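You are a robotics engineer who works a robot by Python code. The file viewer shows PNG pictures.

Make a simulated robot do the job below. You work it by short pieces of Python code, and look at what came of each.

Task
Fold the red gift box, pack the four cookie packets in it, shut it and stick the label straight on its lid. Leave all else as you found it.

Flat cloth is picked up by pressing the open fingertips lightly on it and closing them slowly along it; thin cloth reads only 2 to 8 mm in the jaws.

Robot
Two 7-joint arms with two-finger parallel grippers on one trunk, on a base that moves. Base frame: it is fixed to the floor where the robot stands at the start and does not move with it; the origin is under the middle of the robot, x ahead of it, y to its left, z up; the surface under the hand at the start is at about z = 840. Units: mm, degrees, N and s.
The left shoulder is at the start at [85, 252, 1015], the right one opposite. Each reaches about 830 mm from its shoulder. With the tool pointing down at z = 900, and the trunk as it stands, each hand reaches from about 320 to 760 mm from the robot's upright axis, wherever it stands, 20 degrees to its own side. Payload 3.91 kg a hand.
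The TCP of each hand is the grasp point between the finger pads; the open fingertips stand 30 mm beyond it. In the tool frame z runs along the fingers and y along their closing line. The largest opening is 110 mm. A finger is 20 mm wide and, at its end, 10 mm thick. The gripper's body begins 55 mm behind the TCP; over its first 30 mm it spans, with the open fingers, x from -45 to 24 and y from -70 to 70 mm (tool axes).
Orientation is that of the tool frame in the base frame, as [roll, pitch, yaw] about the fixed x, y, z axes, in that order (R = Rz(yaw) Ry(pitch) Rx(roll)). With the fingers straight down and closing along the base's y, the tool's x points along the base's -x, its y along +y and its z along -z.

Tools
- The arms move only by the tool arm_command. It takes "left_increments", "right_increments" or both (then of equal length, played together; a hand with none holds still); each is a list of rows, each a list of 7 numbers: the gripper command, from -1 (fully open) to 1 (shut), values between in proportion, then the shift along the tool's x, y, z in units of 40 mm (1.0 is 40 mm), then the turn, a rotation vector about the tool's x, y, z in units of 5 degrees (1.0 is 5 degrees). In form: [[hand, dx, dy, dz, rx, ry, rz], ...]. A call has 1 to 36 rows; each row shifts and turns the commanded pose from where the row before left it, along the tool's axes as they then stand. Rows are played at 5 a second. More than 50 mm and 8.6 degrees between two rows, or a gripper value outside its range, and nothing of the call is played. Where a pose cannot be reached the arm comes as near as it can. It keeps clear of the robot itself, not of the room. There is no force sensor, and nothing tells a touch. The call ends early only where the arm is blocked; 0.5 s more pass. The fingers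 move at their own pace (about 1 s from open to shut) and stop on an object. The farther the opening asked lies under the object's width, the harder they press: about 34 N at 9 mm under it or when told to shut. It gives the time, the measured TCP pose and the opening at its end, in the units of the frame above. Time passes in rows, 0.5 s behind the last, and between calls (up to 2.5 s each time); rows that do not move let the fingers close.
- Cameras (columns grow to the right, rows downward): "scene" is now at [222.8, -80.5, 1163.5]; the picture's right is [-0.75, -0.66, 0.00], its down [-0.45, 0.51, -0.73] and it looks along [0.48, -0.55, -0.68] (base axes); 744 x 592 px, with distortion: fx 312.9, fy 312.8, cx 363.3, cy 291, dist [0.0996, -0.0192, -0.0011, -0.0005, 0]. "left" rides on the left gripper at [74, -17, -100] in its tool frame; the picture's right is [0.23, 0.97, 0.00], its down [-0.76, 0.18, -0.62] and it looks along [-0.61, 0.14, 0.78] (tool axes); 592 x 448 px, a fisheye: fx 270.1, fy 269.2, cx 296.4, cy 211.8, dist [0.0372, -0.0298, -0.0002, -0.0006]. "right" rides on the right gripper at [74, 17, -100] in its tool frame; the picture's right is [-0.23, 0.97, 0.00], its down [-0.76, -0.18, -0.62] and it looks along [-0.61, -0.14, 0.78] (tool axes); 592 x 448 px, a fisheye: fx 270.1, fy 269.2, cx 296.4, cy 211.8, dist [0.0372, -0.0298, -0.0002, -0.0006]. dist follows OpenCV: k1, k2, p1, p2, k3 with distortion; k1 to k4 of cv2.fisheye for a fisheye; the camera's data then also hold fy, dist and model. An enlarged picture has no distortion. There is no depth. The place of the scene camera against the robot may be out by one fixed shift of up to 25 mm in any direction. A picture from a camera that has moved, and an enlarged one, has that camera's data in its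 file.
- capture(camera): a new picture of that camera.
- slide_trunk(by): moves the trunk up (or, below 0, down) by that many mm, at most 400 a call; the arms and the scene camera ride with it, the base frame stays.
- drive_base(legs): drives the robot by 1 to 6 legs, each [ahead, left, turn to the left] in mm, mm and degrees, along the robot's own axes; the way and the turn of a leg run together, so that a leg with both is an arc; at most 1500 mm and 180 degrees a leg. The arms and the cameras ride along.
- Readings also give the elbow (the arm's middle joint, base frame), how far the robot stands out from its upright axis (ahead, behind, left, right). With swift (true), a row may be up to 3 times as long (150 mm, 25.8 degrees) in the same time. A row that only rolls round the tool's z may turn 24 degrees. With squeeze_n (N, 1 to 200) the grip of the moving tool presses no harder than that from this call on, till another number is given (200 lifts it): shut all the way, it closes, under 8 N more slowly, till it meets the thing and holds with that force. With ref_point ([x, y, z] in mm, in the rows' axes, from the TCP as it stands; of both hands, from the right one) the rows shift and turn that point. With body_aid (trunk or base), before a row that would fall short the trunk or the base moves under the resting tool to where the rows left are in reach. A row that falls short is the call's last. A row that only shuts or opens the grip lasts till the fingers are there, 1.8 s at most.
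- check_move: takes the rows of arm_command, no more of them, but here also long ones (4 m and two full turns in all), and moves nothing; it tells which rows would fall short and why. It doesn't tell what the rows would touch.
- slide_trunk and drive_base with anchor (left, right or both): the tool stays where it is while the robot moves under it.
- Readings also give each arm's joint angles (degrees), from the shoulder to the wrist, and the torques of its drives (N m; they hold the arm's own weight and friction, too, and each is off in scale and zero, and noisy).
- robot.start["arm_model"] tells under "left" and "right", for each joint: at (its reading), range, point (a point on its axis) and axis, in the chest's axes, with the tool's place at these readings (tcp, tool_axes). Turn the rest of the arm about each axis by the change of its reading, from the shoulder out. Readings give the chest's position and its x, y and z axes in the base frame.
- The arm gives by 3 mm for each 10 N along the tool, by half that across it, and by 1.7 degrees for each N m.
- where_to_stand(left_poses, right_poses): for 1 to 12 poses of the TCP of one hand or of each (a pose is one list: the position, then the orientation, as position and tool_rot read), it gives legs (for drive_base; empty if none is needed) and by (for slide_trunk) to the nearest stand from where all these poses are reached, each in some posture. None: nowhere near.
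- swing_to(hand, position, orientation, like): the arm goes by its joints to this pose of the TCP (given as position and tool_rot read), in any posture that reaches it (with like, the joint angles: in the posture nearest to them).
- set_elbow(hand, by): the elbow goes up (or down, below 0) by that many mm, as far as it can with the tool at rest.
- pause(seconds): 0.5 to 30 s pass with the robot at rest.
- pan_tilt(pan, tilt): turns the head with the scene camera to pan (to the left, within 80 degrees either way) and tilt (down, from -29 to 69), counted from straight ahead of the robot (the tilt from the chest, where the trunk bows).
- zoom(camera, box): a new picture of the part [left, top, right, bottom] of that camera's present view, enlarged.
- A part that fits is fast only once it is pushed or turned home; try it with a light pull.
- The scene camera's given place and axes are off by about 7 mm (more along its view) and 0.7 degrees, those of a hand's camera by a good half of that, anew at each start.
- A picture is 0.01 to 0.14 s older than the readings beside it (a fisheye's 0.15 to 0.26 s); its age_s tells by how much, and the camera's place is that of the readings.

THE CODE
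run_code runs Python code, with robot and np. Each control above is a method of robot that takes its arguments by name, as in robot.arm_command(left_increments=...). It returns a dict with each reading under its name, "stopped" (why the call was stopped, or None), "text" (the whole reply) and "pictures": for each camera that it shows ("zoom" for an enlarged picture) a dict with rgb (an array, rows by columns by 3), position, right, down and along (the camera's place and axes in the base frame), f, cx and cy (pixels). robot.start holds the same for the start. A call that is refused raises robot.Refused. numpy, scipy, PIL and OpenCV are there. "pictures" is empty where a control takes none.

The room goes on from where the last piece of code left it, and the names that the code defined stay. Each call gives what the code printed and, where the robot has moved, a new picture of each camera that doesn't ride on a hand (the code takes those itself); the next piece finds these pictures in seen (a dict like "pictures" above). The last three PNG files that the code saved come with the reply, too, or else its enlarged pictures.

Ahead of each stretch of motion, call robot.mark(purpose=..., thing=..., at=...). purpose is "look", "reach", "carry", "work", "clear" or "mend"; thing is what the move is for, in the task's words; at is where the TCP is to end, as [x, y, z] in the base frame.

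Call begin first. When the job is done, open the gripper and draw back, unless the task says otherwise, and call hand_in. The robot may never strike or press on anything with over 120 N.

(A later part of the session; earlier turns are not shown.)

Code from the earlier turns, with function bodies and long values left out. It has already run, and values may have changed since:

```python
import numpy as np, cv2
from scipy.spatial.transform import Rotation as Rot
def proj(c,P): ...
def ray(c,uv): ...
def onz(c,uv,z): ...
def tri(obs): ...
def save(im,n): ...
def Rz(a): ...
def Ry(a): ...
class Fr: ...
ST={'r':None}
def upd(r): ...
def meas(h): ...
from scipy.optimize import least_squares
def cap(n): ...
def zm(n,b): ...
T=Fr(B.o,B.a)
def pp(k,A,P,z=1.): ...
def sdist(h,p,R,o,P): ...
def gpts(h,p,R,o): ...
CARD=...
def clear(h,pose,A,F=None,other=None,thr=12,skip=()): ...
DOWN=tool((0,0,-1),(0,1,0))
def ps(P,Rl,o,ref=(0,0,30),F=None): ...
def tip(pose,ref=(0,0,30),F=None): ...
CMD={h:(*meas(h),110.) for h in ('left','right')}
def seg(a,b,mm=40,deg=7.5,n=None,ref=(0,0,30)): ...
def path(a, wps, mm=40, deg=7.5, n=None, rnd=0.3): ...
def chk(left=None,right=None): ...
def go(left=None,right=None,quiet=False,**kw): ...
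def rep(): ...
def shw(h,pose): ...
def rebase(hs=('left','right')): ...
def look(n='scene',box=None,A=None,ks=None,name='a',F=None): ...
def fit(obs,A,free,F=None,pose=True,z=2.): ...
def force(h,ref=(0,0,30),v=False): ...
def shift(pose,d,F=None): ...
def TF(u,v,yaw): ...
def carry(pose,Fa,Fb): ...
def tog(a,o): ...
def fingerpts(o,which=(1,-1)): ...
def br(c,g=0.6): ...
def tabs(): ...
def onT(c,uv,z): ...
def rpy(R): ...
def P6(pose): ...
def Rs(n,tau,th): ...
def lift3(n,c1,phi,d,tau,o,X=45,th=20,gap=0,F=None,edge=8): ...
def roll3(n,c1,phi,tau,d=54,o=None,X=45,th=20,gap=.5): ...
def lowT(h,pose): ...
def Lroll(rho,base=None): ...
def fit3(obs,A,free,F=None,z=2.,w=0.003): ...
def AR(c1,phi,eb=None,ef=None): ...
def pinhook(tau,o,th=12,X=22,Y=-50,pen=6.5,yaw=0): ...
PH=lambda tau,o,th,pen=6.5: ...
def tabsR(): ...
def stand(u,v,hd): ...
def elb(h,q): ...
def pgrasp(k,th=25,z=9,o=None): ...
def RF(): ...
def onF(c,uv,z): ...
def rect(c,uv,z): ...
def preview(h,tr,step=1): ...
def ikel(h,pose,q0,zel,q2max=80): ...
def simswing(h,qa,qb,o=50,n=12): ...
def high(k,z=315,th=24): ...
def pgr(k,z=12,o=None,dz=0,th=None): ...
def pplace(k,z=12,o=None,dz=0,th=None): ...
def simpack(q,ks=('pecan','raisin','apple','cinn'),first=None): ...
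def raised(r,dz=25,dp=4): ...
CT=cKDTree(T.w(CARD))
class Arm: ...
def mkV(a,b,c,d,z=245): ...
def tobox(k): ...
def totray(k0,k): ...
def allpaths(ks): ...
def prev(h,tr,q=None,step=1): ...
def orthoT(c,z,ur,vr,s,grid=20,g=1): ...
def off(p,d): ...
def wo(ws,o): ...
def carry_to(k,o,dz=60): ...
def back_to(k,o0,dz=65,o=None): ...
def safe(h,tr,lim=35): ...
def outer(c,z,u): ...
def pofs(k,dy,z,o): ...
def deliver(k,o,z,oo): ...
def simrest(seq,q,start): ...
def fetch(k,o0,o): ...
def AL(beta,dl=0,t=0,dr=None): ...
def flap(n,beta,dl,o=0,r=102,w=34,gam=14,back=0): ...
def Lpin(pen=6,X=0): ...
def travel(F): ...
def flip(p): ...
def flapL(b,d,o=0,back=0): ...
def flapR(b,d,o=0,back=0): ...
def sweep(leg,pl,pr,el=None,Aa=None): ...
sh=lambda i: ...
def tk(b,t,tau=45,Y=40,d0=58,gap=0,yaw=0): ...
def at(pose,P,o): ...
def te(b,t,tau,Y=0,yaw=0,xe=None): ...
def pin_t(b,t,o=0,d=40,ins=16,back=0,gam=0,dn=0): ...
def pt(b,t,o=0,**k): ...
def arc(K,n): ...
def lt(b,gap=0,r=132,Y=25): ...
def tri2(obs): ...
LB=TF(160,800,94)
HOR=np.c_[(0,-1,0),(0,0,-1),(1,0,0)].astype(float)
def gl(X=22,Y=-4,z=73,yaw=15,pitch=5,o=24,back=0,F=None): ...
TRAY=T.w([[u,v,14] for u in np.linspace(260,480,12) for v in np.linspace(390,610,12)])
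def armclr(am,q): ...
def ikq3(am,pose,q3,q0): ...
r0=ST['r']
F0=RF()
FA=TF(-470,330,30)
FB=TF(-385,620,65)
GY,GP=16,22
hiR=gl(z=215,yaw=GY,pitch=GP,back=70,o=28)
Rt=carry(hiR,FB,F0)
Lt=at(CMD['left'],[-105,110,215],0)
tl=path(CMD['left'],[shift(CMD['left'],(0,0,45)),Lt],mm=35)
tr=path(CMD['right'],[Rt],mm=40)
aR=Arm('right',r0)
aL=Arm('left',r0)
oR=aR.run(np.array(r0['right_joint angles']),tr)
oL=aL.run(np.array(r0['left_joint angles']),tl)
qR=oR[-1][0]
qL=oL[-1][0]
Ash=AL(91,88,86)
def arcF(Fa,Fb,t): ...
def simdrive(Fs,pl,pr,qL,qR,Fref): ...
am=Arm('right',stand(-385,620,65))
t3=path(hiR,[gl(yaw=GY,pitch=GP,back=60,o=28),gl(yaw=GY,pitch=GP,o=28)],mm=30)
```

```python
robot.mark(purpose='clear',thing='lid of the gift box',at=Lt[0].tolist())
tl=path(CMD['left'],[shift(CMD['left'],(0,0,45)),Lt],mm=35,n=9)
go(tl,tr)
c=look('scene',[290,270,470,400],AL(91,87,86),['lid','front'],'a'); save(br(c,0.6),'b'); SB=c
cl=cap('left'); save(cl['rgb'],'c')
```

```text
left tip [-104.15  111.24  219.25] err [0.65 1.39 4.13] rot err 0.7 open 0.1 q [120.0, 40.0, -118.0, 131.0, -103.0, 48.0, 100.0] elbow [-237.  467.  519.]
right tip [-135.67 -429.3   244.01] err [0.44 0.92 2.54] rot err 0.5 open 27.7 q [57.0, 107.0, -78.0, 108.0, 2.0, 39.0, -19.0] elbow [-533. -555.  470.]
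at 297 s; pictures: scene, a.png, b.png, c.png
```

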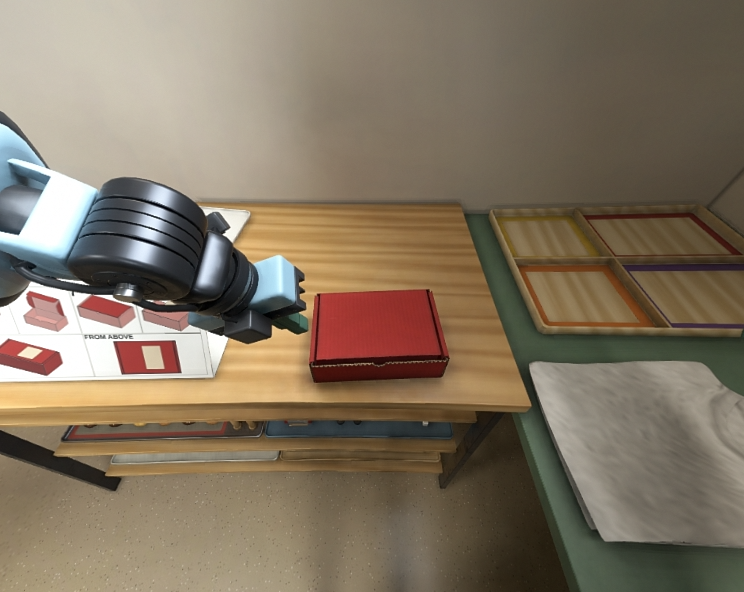

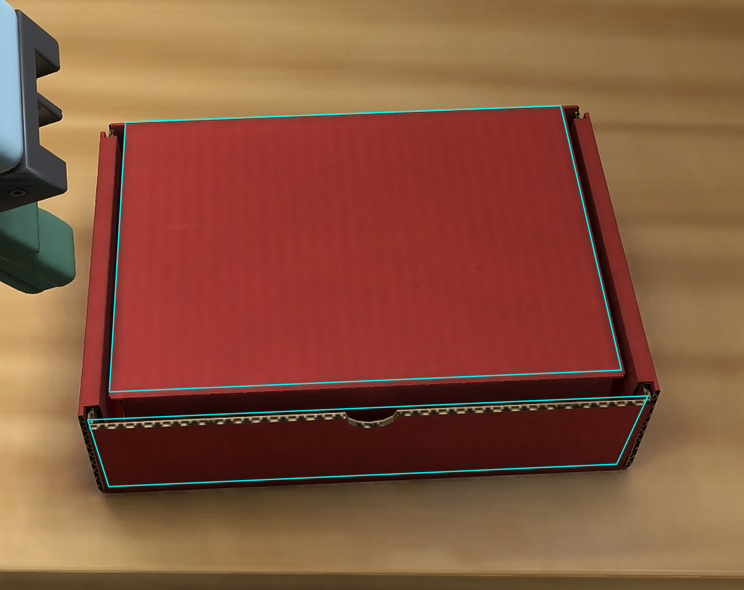

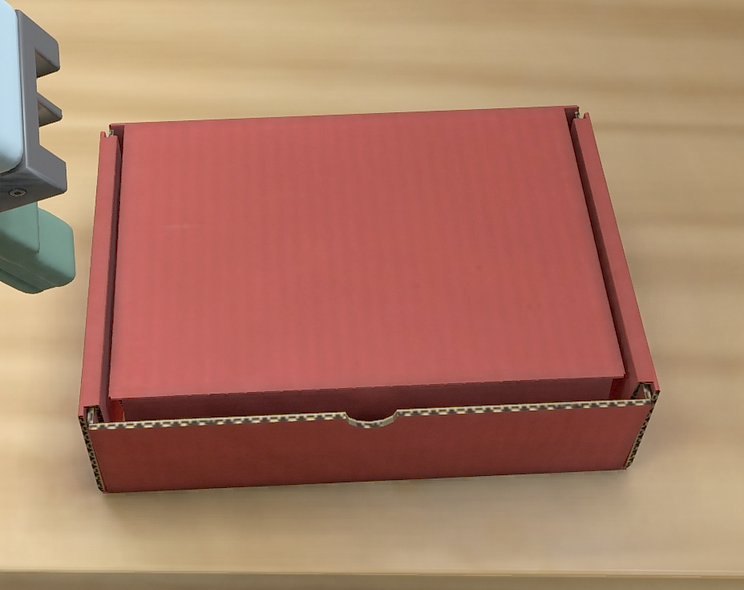

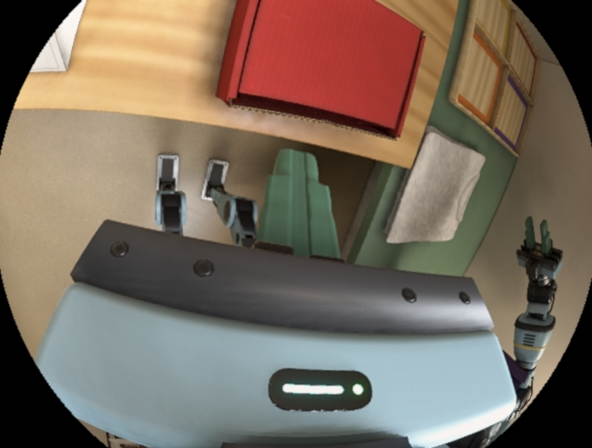

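```python
obs=[(SB,'front',(-79,120),(104,492),0),(SB,'front',(-152,120),(85,423),2),(SB,'front',(-152,120),(85,429),0),(SB,'front',(-79,-120),(625,469),0),(SB,'front',(-152,-120),(652,399),2),(SB,'front',(-152,-120),(652,405),0),
(SB,'back',(152,120),(109,124),0),(SB,'back',(152,-120),(579,106),0),(SB,'lid',(306.5,112),(108,398),0),(SB,'lid',(306.5,-112),(625,375),0)]
B2,A2=fit(obs,AL(92,88,84),['front','back','lid'])
print('beta',A2['lid']+A2['back']-90, pp('lid',A2,[(152,0),(306.5,0)],-0.35).round(1))
B=B2; Ash=A2
FA=TF(-470,330,30); FB=TF(-385,620,65); F0=RF()
legs=[arcF(F0,FA,1)[1],arcF(FA,FB,1)[1]]; print(legs)
robot.mark(purpose='reach',thing='label',at=gl(yaw=GY,pitch=GP)[0].tolist())
r=upd(robot.drive_base(legs=legs)); print(r['stopped'],r['robot x, y, heading'],T.l(RF().o),RF().a-T.a); rebase(); rep()
```

```text
fit: T pos [-5.58  1.79  0.  ] yaw 3.1 {'front': 85.1, 'efL': 90.0, 'efR': 90.0, 'ebR': 90.0, 'back': 85.8, 'lid': 95.5, 'tuck': 84.0, 'ebL': 90.0, 'sideL': 90.0, 'spL': 90.0, 'inL': 90.0, 'sideR': 90.0, 'spR': 90.0, 'inR': 90.0, 'dustL': 88.0, 'dustR': 88.0} rms 0.78 max 2.9
beta 91.33054147003958 [[ 84.3   0.   75.2]
 [-70.2   0.   71.6]]
[[97.18607168898443, 297.8893680467207, 29.8], [275.49917031441015, 135.34719512508394, 35.0]]
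None [250.4, 323.6, 50.0] [-384.95  612.88    0.  ] 65.1
left tip [-241.49 1002.19  217.65] err [0. 0. 0.] rot err 0.0 open 0.1 q [120.0, 40.0, -118.0, 130.0, -102.0, 48.0, 100.0] elbow [-683. 1038.  517.]
right tip [232.51 741.22 243.46] err [0. 0. 0.] rot err 0.0 open 27.7 q [57.0, 107.0, -78.0, 108.0, 2.0, 39.0, -19.0] elbow [120. 323. 471.]
at 302 s; pictures: scene
```

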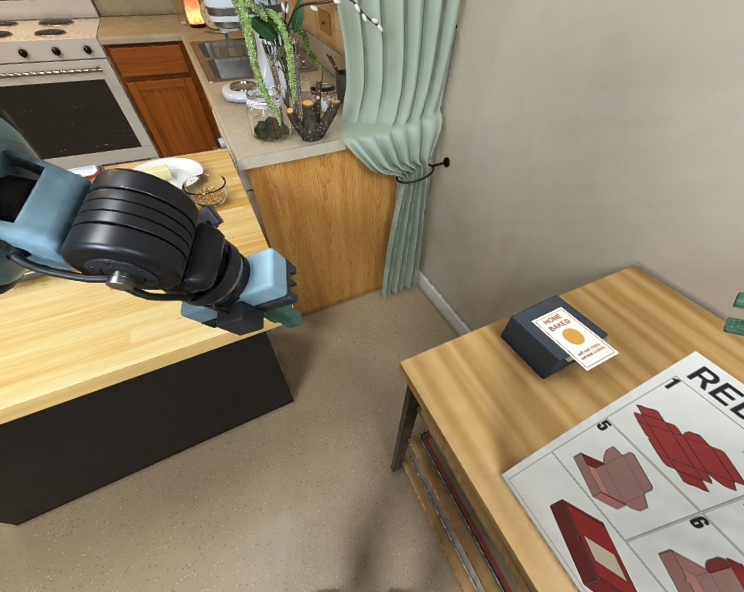

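```python
SL=zm('scene',[495,280,635,390]); save(SL['rgb'],'a')
cr0=cap('right'); save(cr0['rgb'],'c'); uv=proj(cr0,LB.w([[45,0,73]]))[0]; print(uv)
RL=zm('right',[max(uv[0]-75,0),max(uv[1]-75,0),min(uv[0]+75,592),uv[1]+75]); save(RL['rgb'],'b')
print(T.l(SL['position']),T.l(RL['position']),tip(CMD['right'],F=T))
```

```text
[410.    77.51]
[-325.5   708.52  572.79] [294.66 660.66 273.1 ] [186.02 754.62 243.46]
at 302 s; pictures: a.png, c.png, b.png
```

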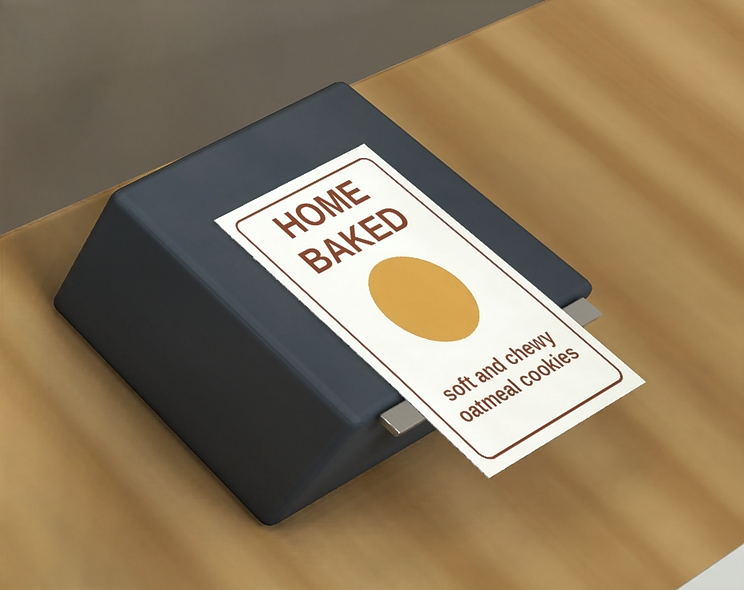

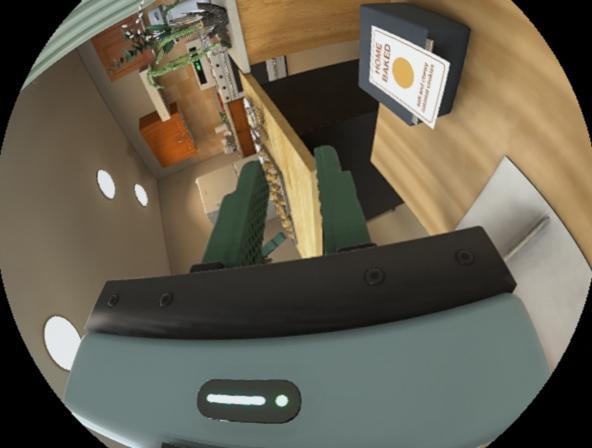

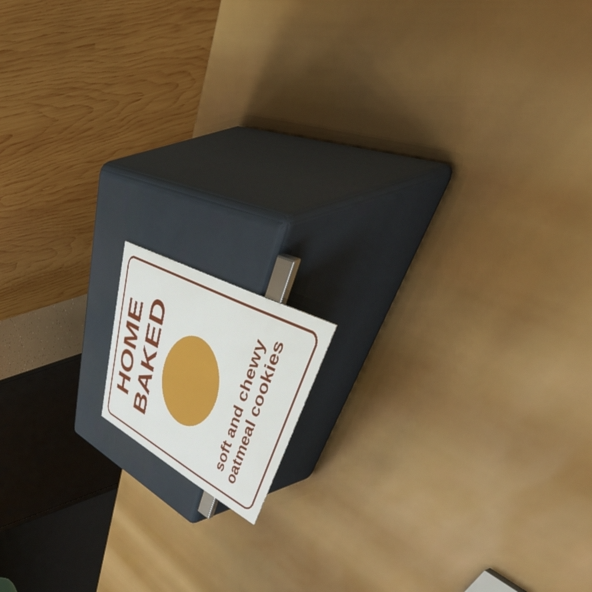

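```python
pts={'free near':((489,477),(254,524)),'free far':((645,381),(337,324)),'top far':((364,144),(125,241)),'top near':((215,219),(101,417)),'bar far':((603,315),(300,259)),'bar near':((398,434),(209,517))}
Q={}
for k,(a,b) in pts.items():
    X,e=tri([(SL,a),(RL,b)]); Q[k]=T.l(X); print(k,Q[k].round(1),e, 'R only z73',T.l(onz(RL,b,T.o[2]+73)).round(1))
print('w',np.linalg.norm(Q['free near']-Q['free far']),np.linalg.norm(Q['top near']-Q['top far']),'l',np.linalg.norm(Q['free near']-Q['top near']),np.linalg.norm(Q['free far']-Q['top far']))
print('stand bottom', T.l(onz(RL,(453,168),T.o[2])).round(1),T.l(onz(RL,(313,476),T.o[2])).round(1),T.l(onz(SL,(272,526),T.o[2])).round(1))
```

```text
free near [122.5 795.3  74.4] [0.8, 0.8] R only z73 [[121.2 797.2  73. ]]
free far [198.5 798.7  74.3] [0.7, 0.7] R only z73 [[197.9 800.4  73. ]]
top far [193.2 912.   75.2] [0.7, 0.7] R only z73 [[192.1 916.   73. ]]
top near [117.2 908.7  75.9] [0.5, 0.5] R only z73 [[114.5 913.   73. ]]
bar far [209.5 822.6  73.2] [0.5, 0.5] R only z73 [[209.4 823.4  73. ]]
bar near [109.7 819.3  73.4] [1.1, 1.1] R only z73 [[109.2 820.9  73. ]]
w 76.07506631694564 76.12604450346556 l 113.45232093835617 113.49806010117963
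stand bottom [[216.9 834.6   0. ]] [[100.9 827.5   0. ]] [[102.4 826.2   0. ]]
at 302 s; pictures: none, as the robot has not moved
```

```python
LB=TF(160.5,797,92.7)
def gl(X=17,Y=0,z=74.4,yaw=16,pitch=18,o=26,back=0,F=None):
    Rl=Ry(pitch)@Rz(yaw)@HOR; return ps(np.array([X,Y,z])-Rl[:,2]*back,Rl,o,F=F or LB)
OF=np.array([0,0,-2.5])
pre=shift(gl(z=72,back=34),OF)
t3=path(CMD['right'],[shift(gl(z=78,back=62),OF),pre],mm=30)
am=Arm('right',ST['r'])
for a,x in zip(t3+[gl()],am.run(np.array(ST['r']['right_joint angles']),t3+[gl()])): print(tip(a,F=T).round(),x[0].round().astype(int).tolist(),round(x[2]),x[4].round(),round(min(sdist('right',*a,T.w(CARD)).values())),round(min(sdist('right',*a,TRAY).values())),T.l(gpts('right',*a))[:,2].min().round())
if safe('right',t3+[gl()],45):
    go([CMD['left']],t3)
    print(tip((*meas('right'),0),F=LB),armclr(Arm('right',ST['r']),np.array(ST['r']['right_joint angles'])))
    SL2=zm('scene',[540,280,700,405]); save(SL2['rgb'],'a'); RL2=zm('right',[170,20,430,280]); save(RL2['rgb'],'b')
```

```text
[185. 755. 214.] [58, 104, -84, 106, 7, 39, -25] 108 [127. 333. 456.] 104 185 189.0
[183. 756. 185.] [59, 101, -89, 104, 11, 39, -32] 97 [135. 343. 442.] 105 156 157.0
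[182. 757. 155.] [59, 98, -94, 101, 17, 41, -38] 87 [142. 355. 429.] 113 127 126.0
[181. 758. 126.] [59, 94, -98, 98, 22, 42, -44] 80 [149. 369. 414.] 123 98 95.0
[178. 762.  97.] [58, 90, -101, 94, 27, 45, -50] 75 [156. 386. 397.] 98 69 64.0
[171. 783.  80.] [57, 86, -101, 92, 30, 43, -52] 69 [161. 404. 382.] 85 64 47.0
[160. 814.  74.] [58, 82, -100, 92, 31, 39, -53] 61 [164. 421. 370.] 74 80 41.0
arm clr 61 hand clr 74 margin 38 err 0 end [58, 82, -100, 92, 31, 39, -53]
left tip [-243.02 1001.25  225.15] err [-1.67 -1.27  7.4 ] rot err 0.7 open 0.1 q [121.0, 40.0, -117.0, 131.0, -102.0, 49.0, 100.0] elbow [-682. 1033.  523.]
right tip [217.38 770.15  82.81] err [-1.08 -0.68  2.89] rot err 0.8 open 26.9 q [55.0, 86.0, -98.0, 92.0, 30.0, 43.0, -52.0] elbow [162. 403. 378.]
[-14.72  -8.14  82.81] (np.float64(69.2085687462083), array([159.77, 401.63, 382.59]))
at 304 s; pictures: scene, a.png, b.png
```

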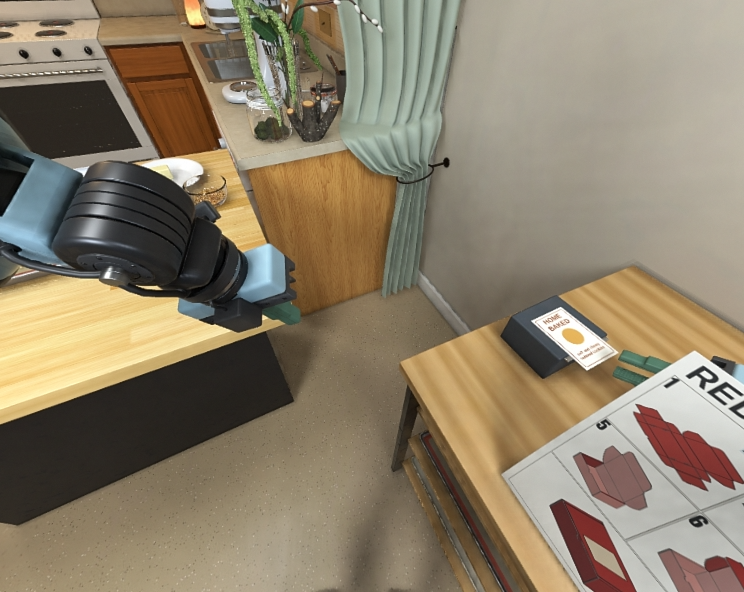

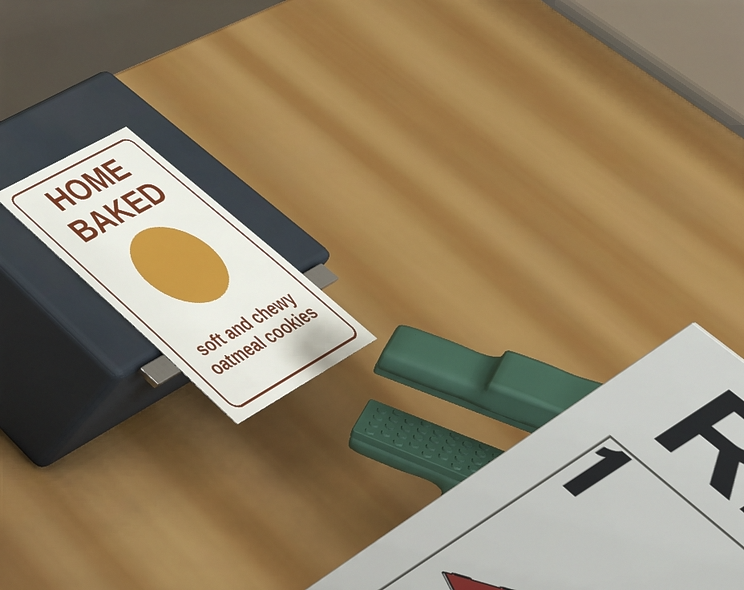

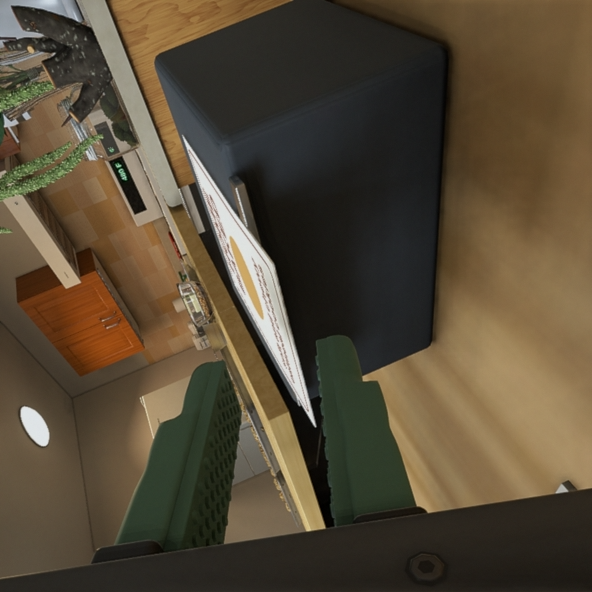

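```python
for k,b,a in [('free far',(273,265),(376,338)),('free near',(315,427),(238,423)),('top far',(184,136),(127,127)),('bar far',(243,181),(338,280))]:
    X,e=tri([(SL2,a),(RL2,b)]); print(k,LB.l(X).round(1),e,proj(RL2,T.w([Q[k]])).round())
p,R=meas('right')
for nm,a,b,ref in [('upper near',(374,370),(236,398),(-10,-13.4,30)),('lower far',(370,400),(318,341),(10,13.4,30))]:
    W=p+R@np.array(ref); print(nm,proj(SL2,[W]).round(),a,proj(RL2,[W]).round(),b)
g=gl(o=0); G=LB.l(fingerpts(0)@g[1].T+g[0]); print('max X closed',G[:,0].max())
G=LB.l(fingerpts(26,(1,))@g[1].T+g[0]); print('lower open max X',G[:,0].max(),'top z near edge',G[(G[:,0]>-2),2].max()); G=LB.l(fingerpts(26,(-1,))@g[1].T+g[0]); print('upper min z',G[:,2].min())
```

```text
free far [ -1.2 -37.1  73.1] [1.0, 1.0] [[264. 260.]]
free near [-1.4 38.6 73.4] [1.2, 1.2] [[309. 423.]]
top far [112.5 -37.7  73.6] [1.1, 1.1] [[177. 134.]]
bar far [ 22.8 -50.6  70.5] [1.0, 1.0] [[231. 184.]]
upper near [[373. 377.]] (374, 370) [[245. 411.]] (236, 398)
lower far [[372. 399.]] (370, 400) [[313. 339.]] (318, 341)
max X closed 22.09360298884083
lower open max X 15.604246106966931 top z near edge 66.80442378558939
upper min z 85.91196843951673
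at 304 s; pictures: none, as the robot has not moved
```

```python
OF=np.array([0,0,-2.8])
g1=shift(gl(X=16,Y=0.5,z=73.5),OF); g2=shift(gl(X=16,Y=0.5,z=76,o=0),OF)
robot.mark(purpose='reach',thing='label',at=g1[0].tolist())
go([CMD['left']],seg(CMD['right'],g1,n=3),quiet=True)
print(tip((*meas('right'),0),F=LB)); f0=force('right')
RL3=zm('right',[200,60,400,260]); save(RL3['rgb'],'c')
go([CMD['left']],[tog(g1,14),tog(g2,4),g2,g2,g2])
print(tip((*meas('right'),0),F=LB),f0,force('right'),armclr(Arm('right',ST['r']),np.array(ST['r']['right_joint angles'])))
SL2=zm('scene',[510,280,670,405]); save(SL2['rgb'],'a'); RL2=zm('right',[170,20,400,250]); save(RL2['rgb'],'b')
```

```text
[15.86  1.25 75.16]
left tip [-242.51 1000.    220.07] err [-1.21 -2.5   2.3 ] rot err 0.7 open 0.1 q [120.0, 40.0, -117.0, 131.0, -103.0, 49.0, 101.0] elbow [-680. 1036.  519.]
right tip [208.95 800.77  79.31] err [ 0.06 -0.34  5.49] rot err 1.3 open 0.1 q [55.0, 82.0, -97.0, 92.0, 31.0, 40.0, -53.0] elbow [163. 417. 368.]
[15.83  0.52 79.31] [ 0.7  -0.67  0.96] [ 1.    0.21 -4.92] (np.float64(60.265837526940416), array([162.66, 418.33, 369.39]))
at 307 s; pictures: scene, c.png, a.png, b.png
```

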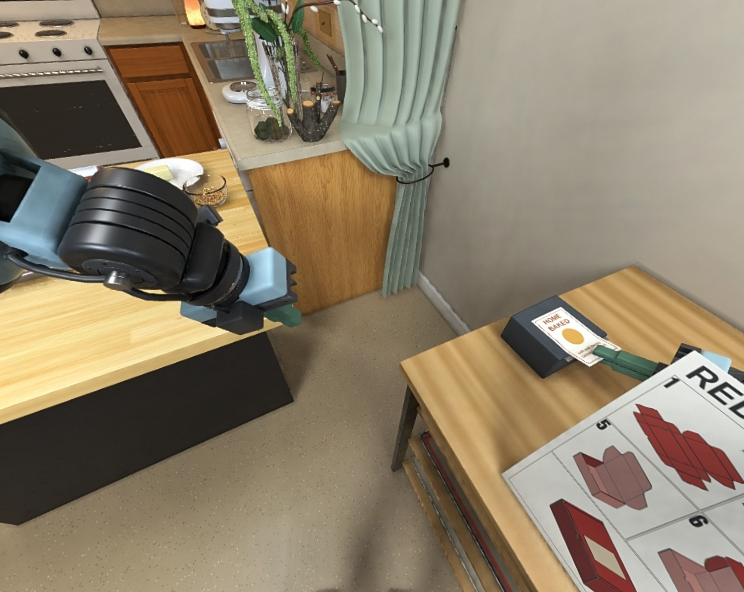

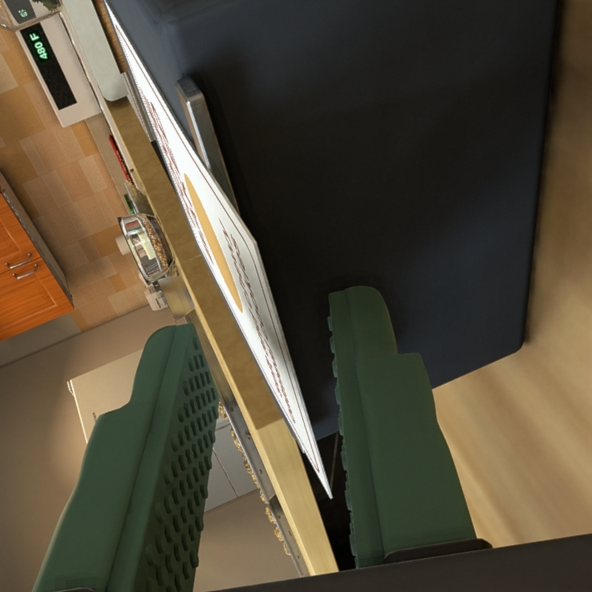

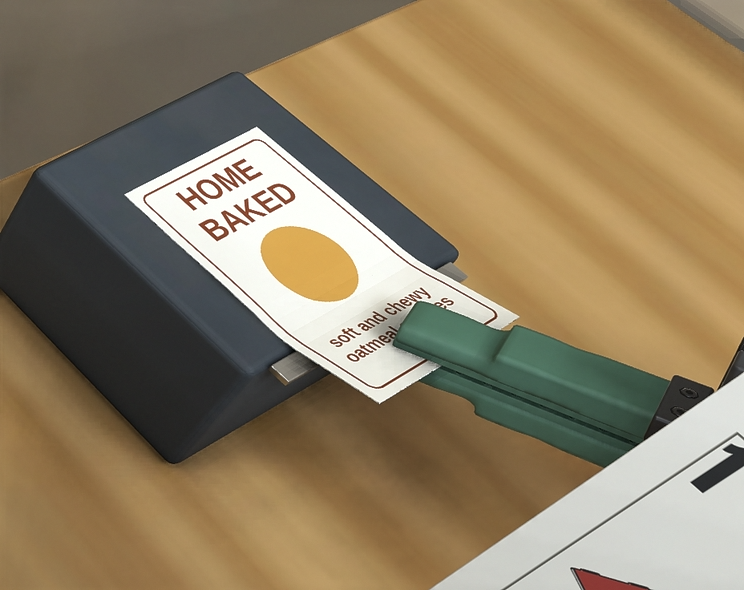

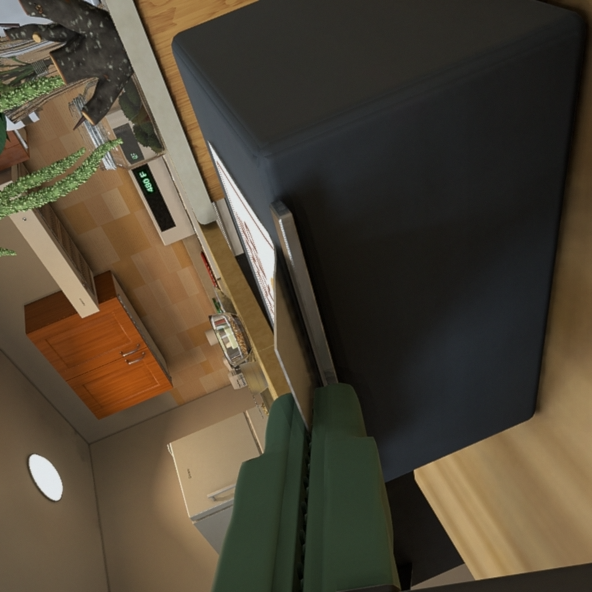

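```python
robot.mark(purpose='carry',thing='label',at=gl(X=28,z=135)[0].tolist())
PP=[(16.3,82,19),(17.5,89,21),(19.5,97,23),(21.5,105,25)]
go([CMD['left']],[shift(gl(X=x,Y=0.5,z=z,pitch=p_,o=0),OF) for x,z,p_ in PP])
print(tip((*meas('right'),0),F=LB),force('right'))
SL2=zm('scene',[490,270,650,395]); save(SL2['rgb'],'a'); RL2=zm('right',[170,20,420,270]); save(RL2['rgb'],'b')
```

```text
left tip [-242.2  1000.3   220.25] err [-0.86 -2.23  2.5 ] rot err 0.7 open 0.1 q [120.0, 40.0, -117.0, 131.0, -103.0, 49.0, 101.0] elbow [-681. 1034.  520.]
right tip [208.37 806.97 107.81] err [-0.57  0.42  5.31] rot err 0.7 open 0.1 q [62.0, 87.0, -96.0, 99.0, 13.0, 30.0, -32.0] elbow [157. 401. 391.]
[ 22.03   1.14 107.81] [ 0.73 -1.75  1.79]
at 309 s; pictures: scene, a.png, b.png
```

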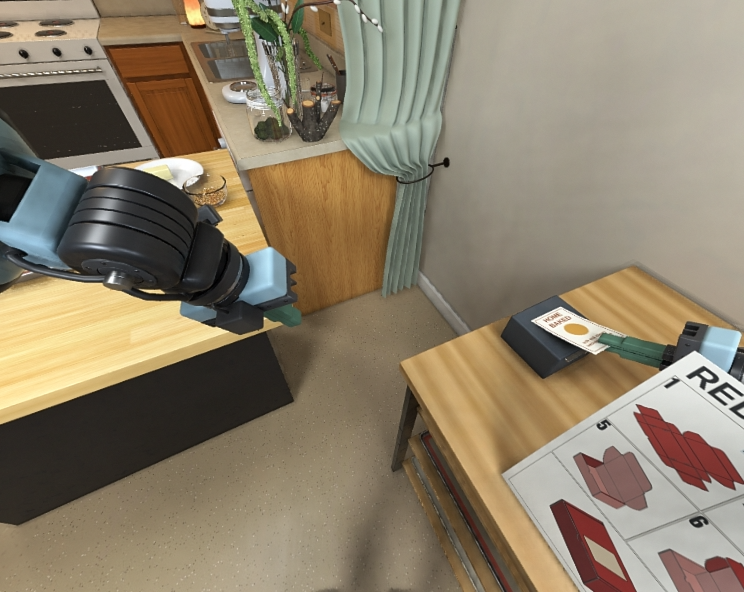

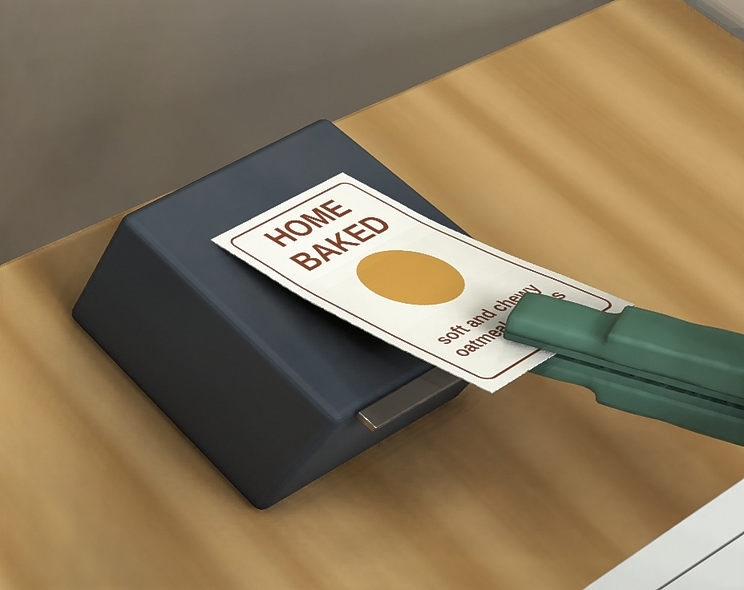

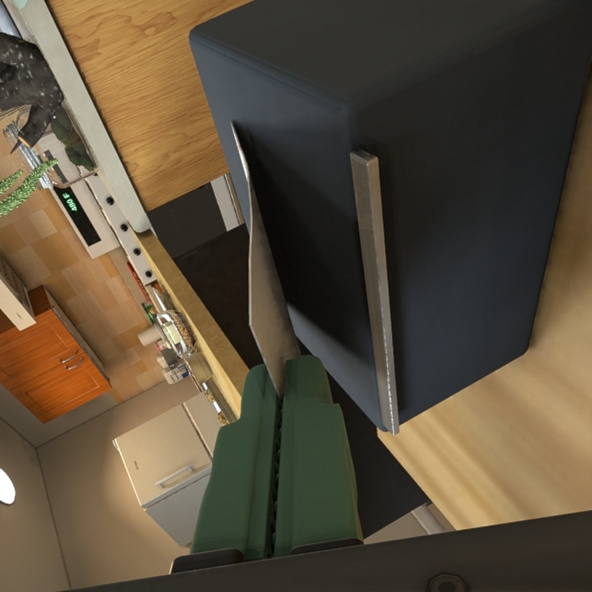

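```python
PP=[(23.5,114,25),(25,124,25),(25,137,24),(22,155,23)]
go([CMD['left']],[shift(gl(X=x,Y=0.5,z=z,pitch=p_,o=0),OF) for x,z,p_ in PP])
print(tip((*meas('right'),0),F=LB),force('right'))
SL2=zm('scene',[490,260,670,400]); save(SL2['rgb'],'a'); RL2=zm('right',[170,20,420,270]); save(RL2['rgb'],'b')
```

```text
left tip [-242.2  1000.3   220.15] err [-0.86 -2.23  2.4 ] rot err 0.7 open 0.1 q [120.0, 40.0, -117.0, 131.0, -103.0, 49.0, 101.0] elbow [-681. 1034.  520.]
right tip [208.44 807.38 156.67] err [-0.59  0.42  4.43] rot err 0.4 open 0.1 q [65.0, 92.0, -93.0, 104.0, 7.0, 29.0, -23.0] elbow [154. 382. 410.]
[ 22.44   1.08 156.67] [0.26 0.07 1.08]
at 310 s; pictures: scene, a.png, b.png
```

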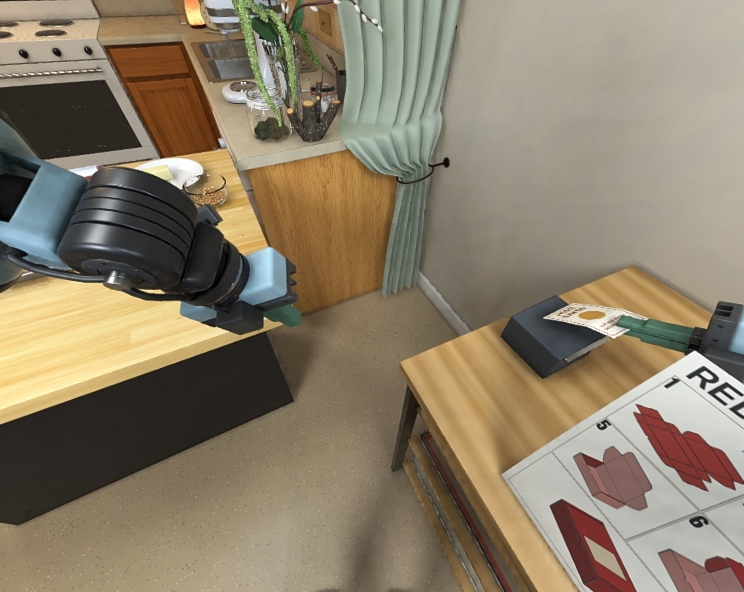

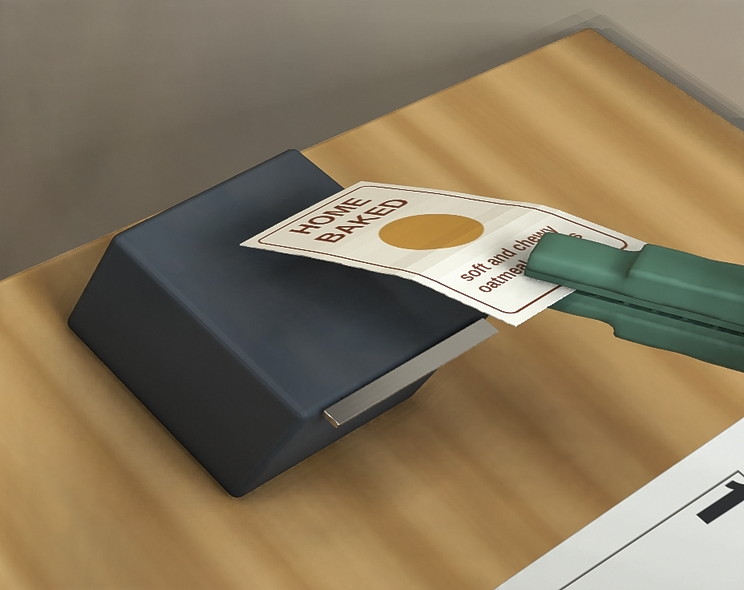

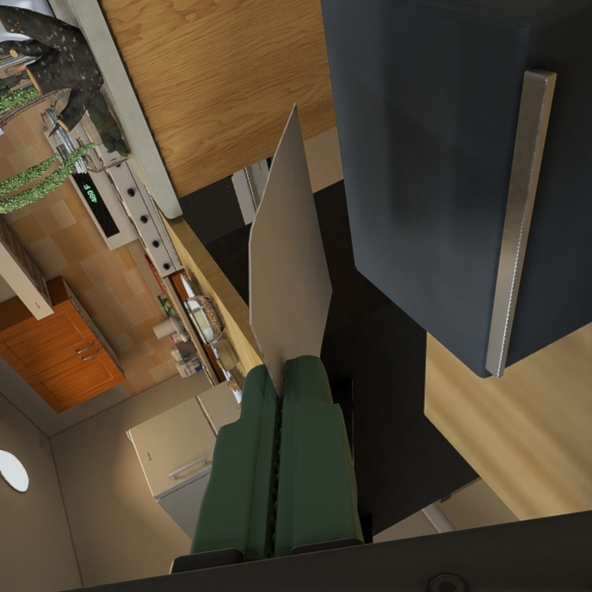

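```python
p,R=meas('right'); Rl=LB.R.T@R; LT={}
Rq=R@(Rz(16)@HOR).T   # frame of the gripped strip: X along the label
for k,a,b in [('top far',(361,181),(296,103)),('top near',(240,246),(332,292)),('free far',(648,241),(251,330)),('h1 far',(533,203),(252,240))]:
    X,e=tri([(SL2,a),(RL2,b)]); LT[k]=(X-p)@R; print(k,'LB',LB.l(X).round(1),'strip',((X-p-R[:,2]*30)@Rq).round(1),e)
for k,a in [('free near',(515,325)),('h1 near',(415,277)),('free far',(648,241)),('h1 far',(533,203))]:
    d=ray(SL2,a)[0]@Rq; o=(SL2['position']-p-R[:,2]*30)@Rq; print(k,(o-d*o[2]/d[2]).round(1))
print('dispenser',T.l(onz(SL2,(237,498),T.o[2])).round(1))
```

```text
top far LB [100.9 -38.9 103.1] strip [ 93.1 -39.8 -19.2] [2.5, 2.5]
top near LB [100.8  37.6 102.6] strip [ 93.2  36.7 -19.2] [2.9, 2.9]
free far LB [  6.9 -37.3 163.7] strip [-17.  -38.4   0.2] [0.6, 0.6]
h1 far LB [ 43.1 -35.5 148.4] strip [ 22.3 -36.6   0.1] [0.2, 0.2]
free near [-17.8  38.7   0. ]
h1 near [19.7 36.5  0. ]
free far [-16.4 -39.8   0. ]
h1 far [ 22.6 -37.2   0. ]
dispenser [[101.6 826.5   0. ]]
at 310 s; pictures: none, as the robot has not moved
```

```python
r0=ST['r']; F0=RF(); qR=np.array(r0['right_joint angles']); qL=np.array(r0['left_joint angles'])
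hi=gl(X=5,Y=-18,z=232,pitch=20,o=0)
tr=path(CMD['right'],[hi],mm=30); o=Arm('right',r0).run(qR,tr); qR2=o[-1][0]
FA=TF(-470,330,30); FC=TF(-505,15,0)
simdrive([F0,FA,FC],CMD['left'],hi,qL,qR2,F0)
def labpts(pose,droop=14.5):
    p,R,_=pose; Rq=R@(Rz(16)@HOR).T; d=np.radians(droop)
    P=[(-17.3,0),(20.5,0),(20.5+37.8*np.cos(d),-37.8*np.sin(d)),(20.5+75.7*np.cos(d),-75.7*np.sin(d))]
    return np.array([[x,y,z] for x,z in P for y in (38,-38)])@Rq.T+p+R[:,2]*30
print('label-card',[round(CT.query(labpts(carry(hi,F0,arcF(Fa,Fb,t)[0])))[0].min()) for Fa,Fb in ((F0,FA),(FA,FC)) for t in np.linspace(0,1,9)])
# placing frame: origin at the label's free edge on the lid
LX=5.5; LYc=-20
def lidz(X): return 75.2+(X-84.3)*(75.2-71.6)/154.5
PL=Fr(B.w([LX-56.75,LYc,0]),B.a)
rv=stand(-505,15,0); a=carry(hi,F0,FC)
e=gl(X=20,Y=0,z=88,pitch=20,o=0,F=PL); h2=gl(X=22,Y=0,z=135,pitch=14,o=0,F=PL)
t4=path(a,[gl(X=10,Y=-30,z=175,pitch=14,o=0,F=PL),h2,e],mm=40)
for a_,x in zip(t4,Arm('right',rv).run(qR2,t4)): print(tip(a_).round(),x[0].round().astype(int).tolist(),round(x[1]),x[4].round(),B.l(labpts(a_))[:,2].min().round(),clear('right',a_,Ash,thr=15))
RV=Rz(180)@DOWN
lp=ps([LX+38,LYc,lidz(LX+38)],RV,36); al=carry(CMD['left'],F0,FC); t5=path(al,[shift(lp,(0,0,60)),lp],mm=40)
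for a_,x in zip(t5,Arm('left',rv).run(qL,t5)): print('L',tip(a_).round(),x[0].round().astype(int).tolist(),round(x[1]),round(x[2]),clear('left',a_,Ash,other=e,thr=5))
```

```text
[-388.  553.] 58 R [194. 673. 232.] 105 89 [100. 227. 434.] L [-259.  916.  218.] 300 408 [-629. 1007.  519.]
[-398.  494.] 51 R [195. 541. 232.] 94 75 [ 47. 111. 434.] L [-226.  839.  218.] 241 362 [-582.  974.  519.]
[-415.  437.] 44 R [179. 411. 232.] 66 99 [-21.   2. 434.] L [-202.  758.  218.] 201 332 [-539.  936.  519.]
[-439.  382.] 37 R [147. 284. 232.] 81 181 [-101.  -98.  434.] L [-189.  674.  218.] 188 318 [-502.  892.  519.]
[-470.  330.] 30 R [100. 161. 232.] 149 292 [-193. -187.  434.] L [-186.  590.  218.] 186 312 [-469.  845.  519.]
[-464.  266.] 24 R [ 85.  39. 232.] 267 409 [-242. -277.  434.] L [-154.  495.  218.] 158 281 [-409.  778.  519.]
[-464.  202.] 18 R [ 58. -81. 232.] 386 522 [-300. -361.  434.] L [-132.  397.  218.] 140 257 [-356.  705.  519.]
[-471.  138.] 12 R [  19. -198.  232.] 503 588 [-367. -439.  434.] L [-120.  298.  218.] 130 242 [-312.  628.  519.]
[-485.   76.] 6 R [ -33. -310.  232.] 618 658 [-442. -509.  434.] L [-119.  197.  218.] 150 239 [-275.  546.  519.]
[-505.   15.] 0 R [ -96. -416.  232.] 731 730 [-524. -571.  434.] L [-129.   98.  218.] 192 266 [-247.  460.  519.]
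label-card [91, 92, 97, 95, 88, 75, 57, 69, 102, 102, 160, 229, 300, 372, 445, 516, 588, 658]
[-105. -375.  226.] [69, 98, -88, 114, 3, 24, -14] 0 [-518. -572.  430.] 177.0 []
[ -98. -337.  220.] [73, 96, -94, 120, 13, 13, -25] 0 [-507. -572.  420.] 172.0 []
[ -91. -300.  214.] [116, 93, -137, 125, 66, 4, -79] 8 [-492. -572.  403.] 167.0 []
[ -83. -262.  208.] [84, 95, -109, 128, 54, -8, -70] 68 [-464. -570.  406.] 162.0 []
[ -76. -225.  203.] [47, 80, -71, 133, -6, -19, -10] 41 [-444. -565.  385.] 157.0 []
[ -68. -187.  197.] [43, 71, -67, 134, -16, -33, -3] 0 [-414. -544.  320.] 152.0 []
[ -61. -150.  191.] [44, 62, -69, 134, -16, -42, -7] 0 [-386. -520.  284.] 147.0 []
[ -54. -113.  184.] [44, 53, -71, 132, -18, -51, -10] 0 [-361. -487.  250.] 142.0 []
[-46. -76. 177.] [43, 44, -72, 129, -21, -58, -12] 0 [-340. -449.  220.] 135.0 []
[-38. -41. 163.] [43, 36, -73, 124, -25, -62, -12] 0 [-327. -409.  195.] 122.0 []
[-30. -21. 130.] [41, 31, -75, 117, -29, -60, -10] 0 [-326. -387.  180.] 88.0 []
[-31. -20.  88.] [40, 31, -75, 113, -26, -58, -9] 0 [-330. -383.  175.] 38.0 ['lid/tip:7', 'lid/fing:11', 'tuck/fing:14']
L [-93.  84. 205.] [118, 33, -118, 121, -96, 49, 94] 0 244 []
L [-68.  65. 192.] [116, 27, -117, 112, -89, 51, 88] 0 230 []
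L [-43.  46. 179.] [113, 21, -117, 101, -84, 55, 82] 0 220 []
L [-18.  27. 166.] [110, 14, -116, 89, -78, 59, 75] 0 213 []
L [  6.   8. 153.] [107, 7, -115, 75, -74, 64, 68] 0 212 []
L [ 30. -10. 137.] [102, -1, -115, 59, -71, 70, 59] 0 214 []
L [ 44. -20. 110.] [97, -8, -116, 44, -71, 73, 53] 0 218 []
L [ 44. -20.  74.] [93, -10, -117, 40, -72, 71, 51] 0 213 ['lid/tip:1']
at 310 s; pictures: none, as the robot has not moved
```

```python
FC=TF(-488,15,0)
robot.mark(purpose='carry',thing='label',at=e[0].tolist())
go([CMD['left']],tr,quiet=True)
F0=RF(); keep={h:CMD[h] for h in CMD}
legs=[arcF(F0,FA,1)[1],arcF(FA,FC,1)[1]]; print(legs)
r=upd(robot.drive_base(legs=legs)); print(r['stopped'],r['robot x, y, heading'],T.l(RF().o),RF().a-T.a); rebase(); rep()
SB=look('scene',[290,270,470,400],Ash,['lid','front'],'a'); RL2=zm('right',[170,20,420,270]); save(RL2['rgb'],'b')
```

```text
[[-270.53474274571107, -130.31624537178013, -35.1], [-100.05368225655548, -303.0579252665241, -30.0]]
None [1.1, -228.4, -14.3] [-481.84   15.      0.  ] 0.7999999999999989
left tip [-101.25  104.4   220.85] err [0. 0. 0.] rot err 0.0 open 0.1 q [121.0, 41.0, -117.0, 131.0, -103.0, 49.0, 101.0] elbow [-234.  467.  517.]
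right tip [ -86.86 -408.77  233.72] err [0. 0. 0.] rot err 0.0 open 0.0 q [71.0, 100.0, -88.0, 107.0, -1.0, 34.0, -10.0] elbow [-496. -574.  432.]
at 316 s; pictures: scene, a.png, b.png
```

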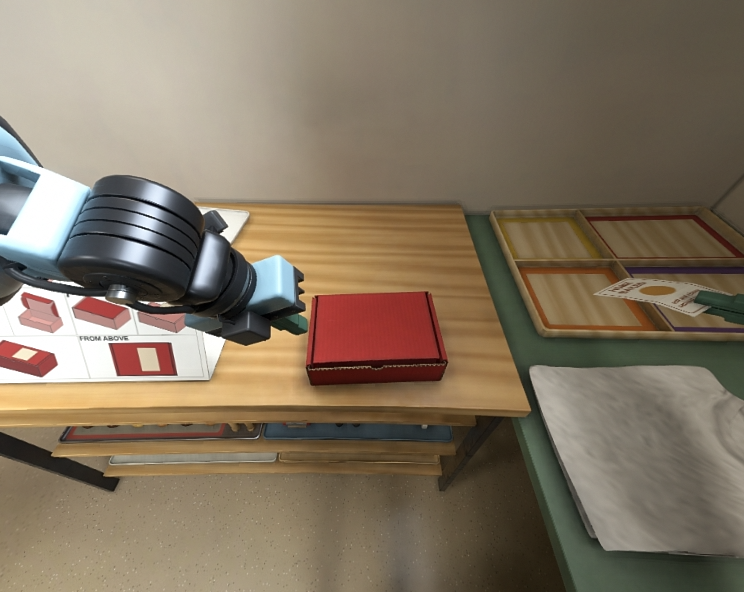

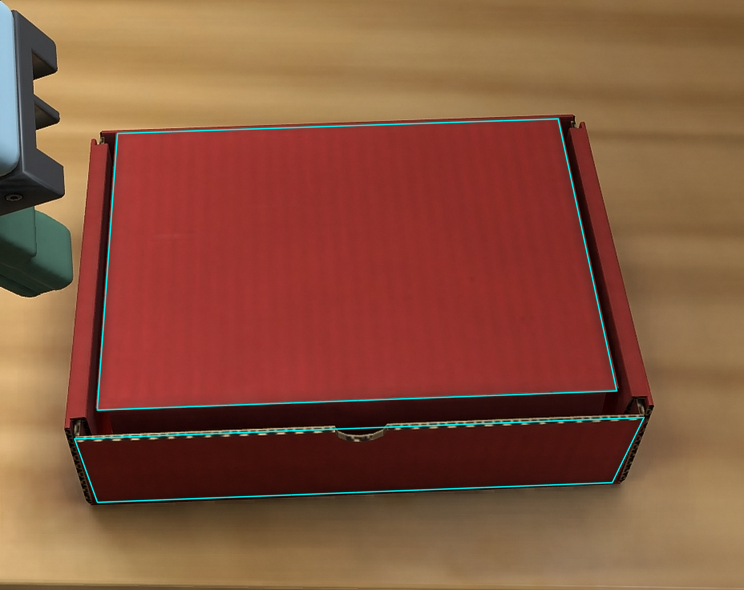

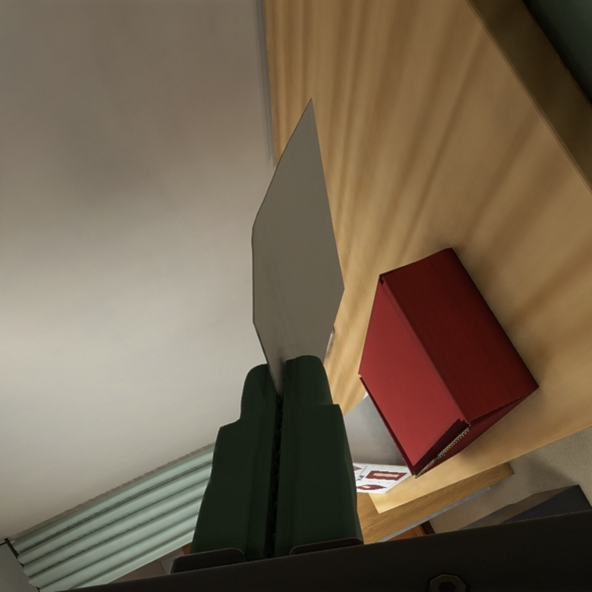

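```python
obs=[(SB,'front',(-79,120),(91,505),0),(SB,'front',(-152,120),(70,436),2),(SB,'front',(-152,120),(70,442),0),(SB,'front',(-79,-120),(621,484),0),(SB,'front',(-152,-120),(647,414),2),(SB,'front',(-152,-120),(647,420),0),
(SB,'back',(152,120),(100,132),0),(SB,'back',(152,-120),(575,116),0),(SB,'lid',(306.5,112),(95,411),0),(SB,'lid',(306.5,-112),(619,391),0)]
B2,A2=fit(obs,Ash,['front','back','lid']); print(B.l(B2.o),B2.a-B.a)
CZ=zm('scene',[100,332,185,386]); save(CZ['rgb'],'a'); print(CZ['rgb'].shape)
CZ2=zm('scene',[0,325,75,385]); save(CZ2['rgb'],'b')
```

```text
fit: T pos [-6.16  1.64  0.  ] yaw 3.2 {'front': 85.3, 'efL': 90.0, 'efR': 90.0, 'ebR': 90.0, 'back': 85.8, 'lid': 95.6, 'tuck': 84.0, 'ebL': 90.0, 'sideL': 90.0, 'spL': 90.0, 'inL': 90.0, 'sideR': 90.0, 'spR': 90.0, 'inR': 90.0, 'dustL': 88.0, 'dustR': 88.0} rms 1.00 max 3.6
[-0.59 -0.12  0.  ] 0.015910398774648726
(590, 744, 3)
at 316 s; pictures: a.png, b.png
```

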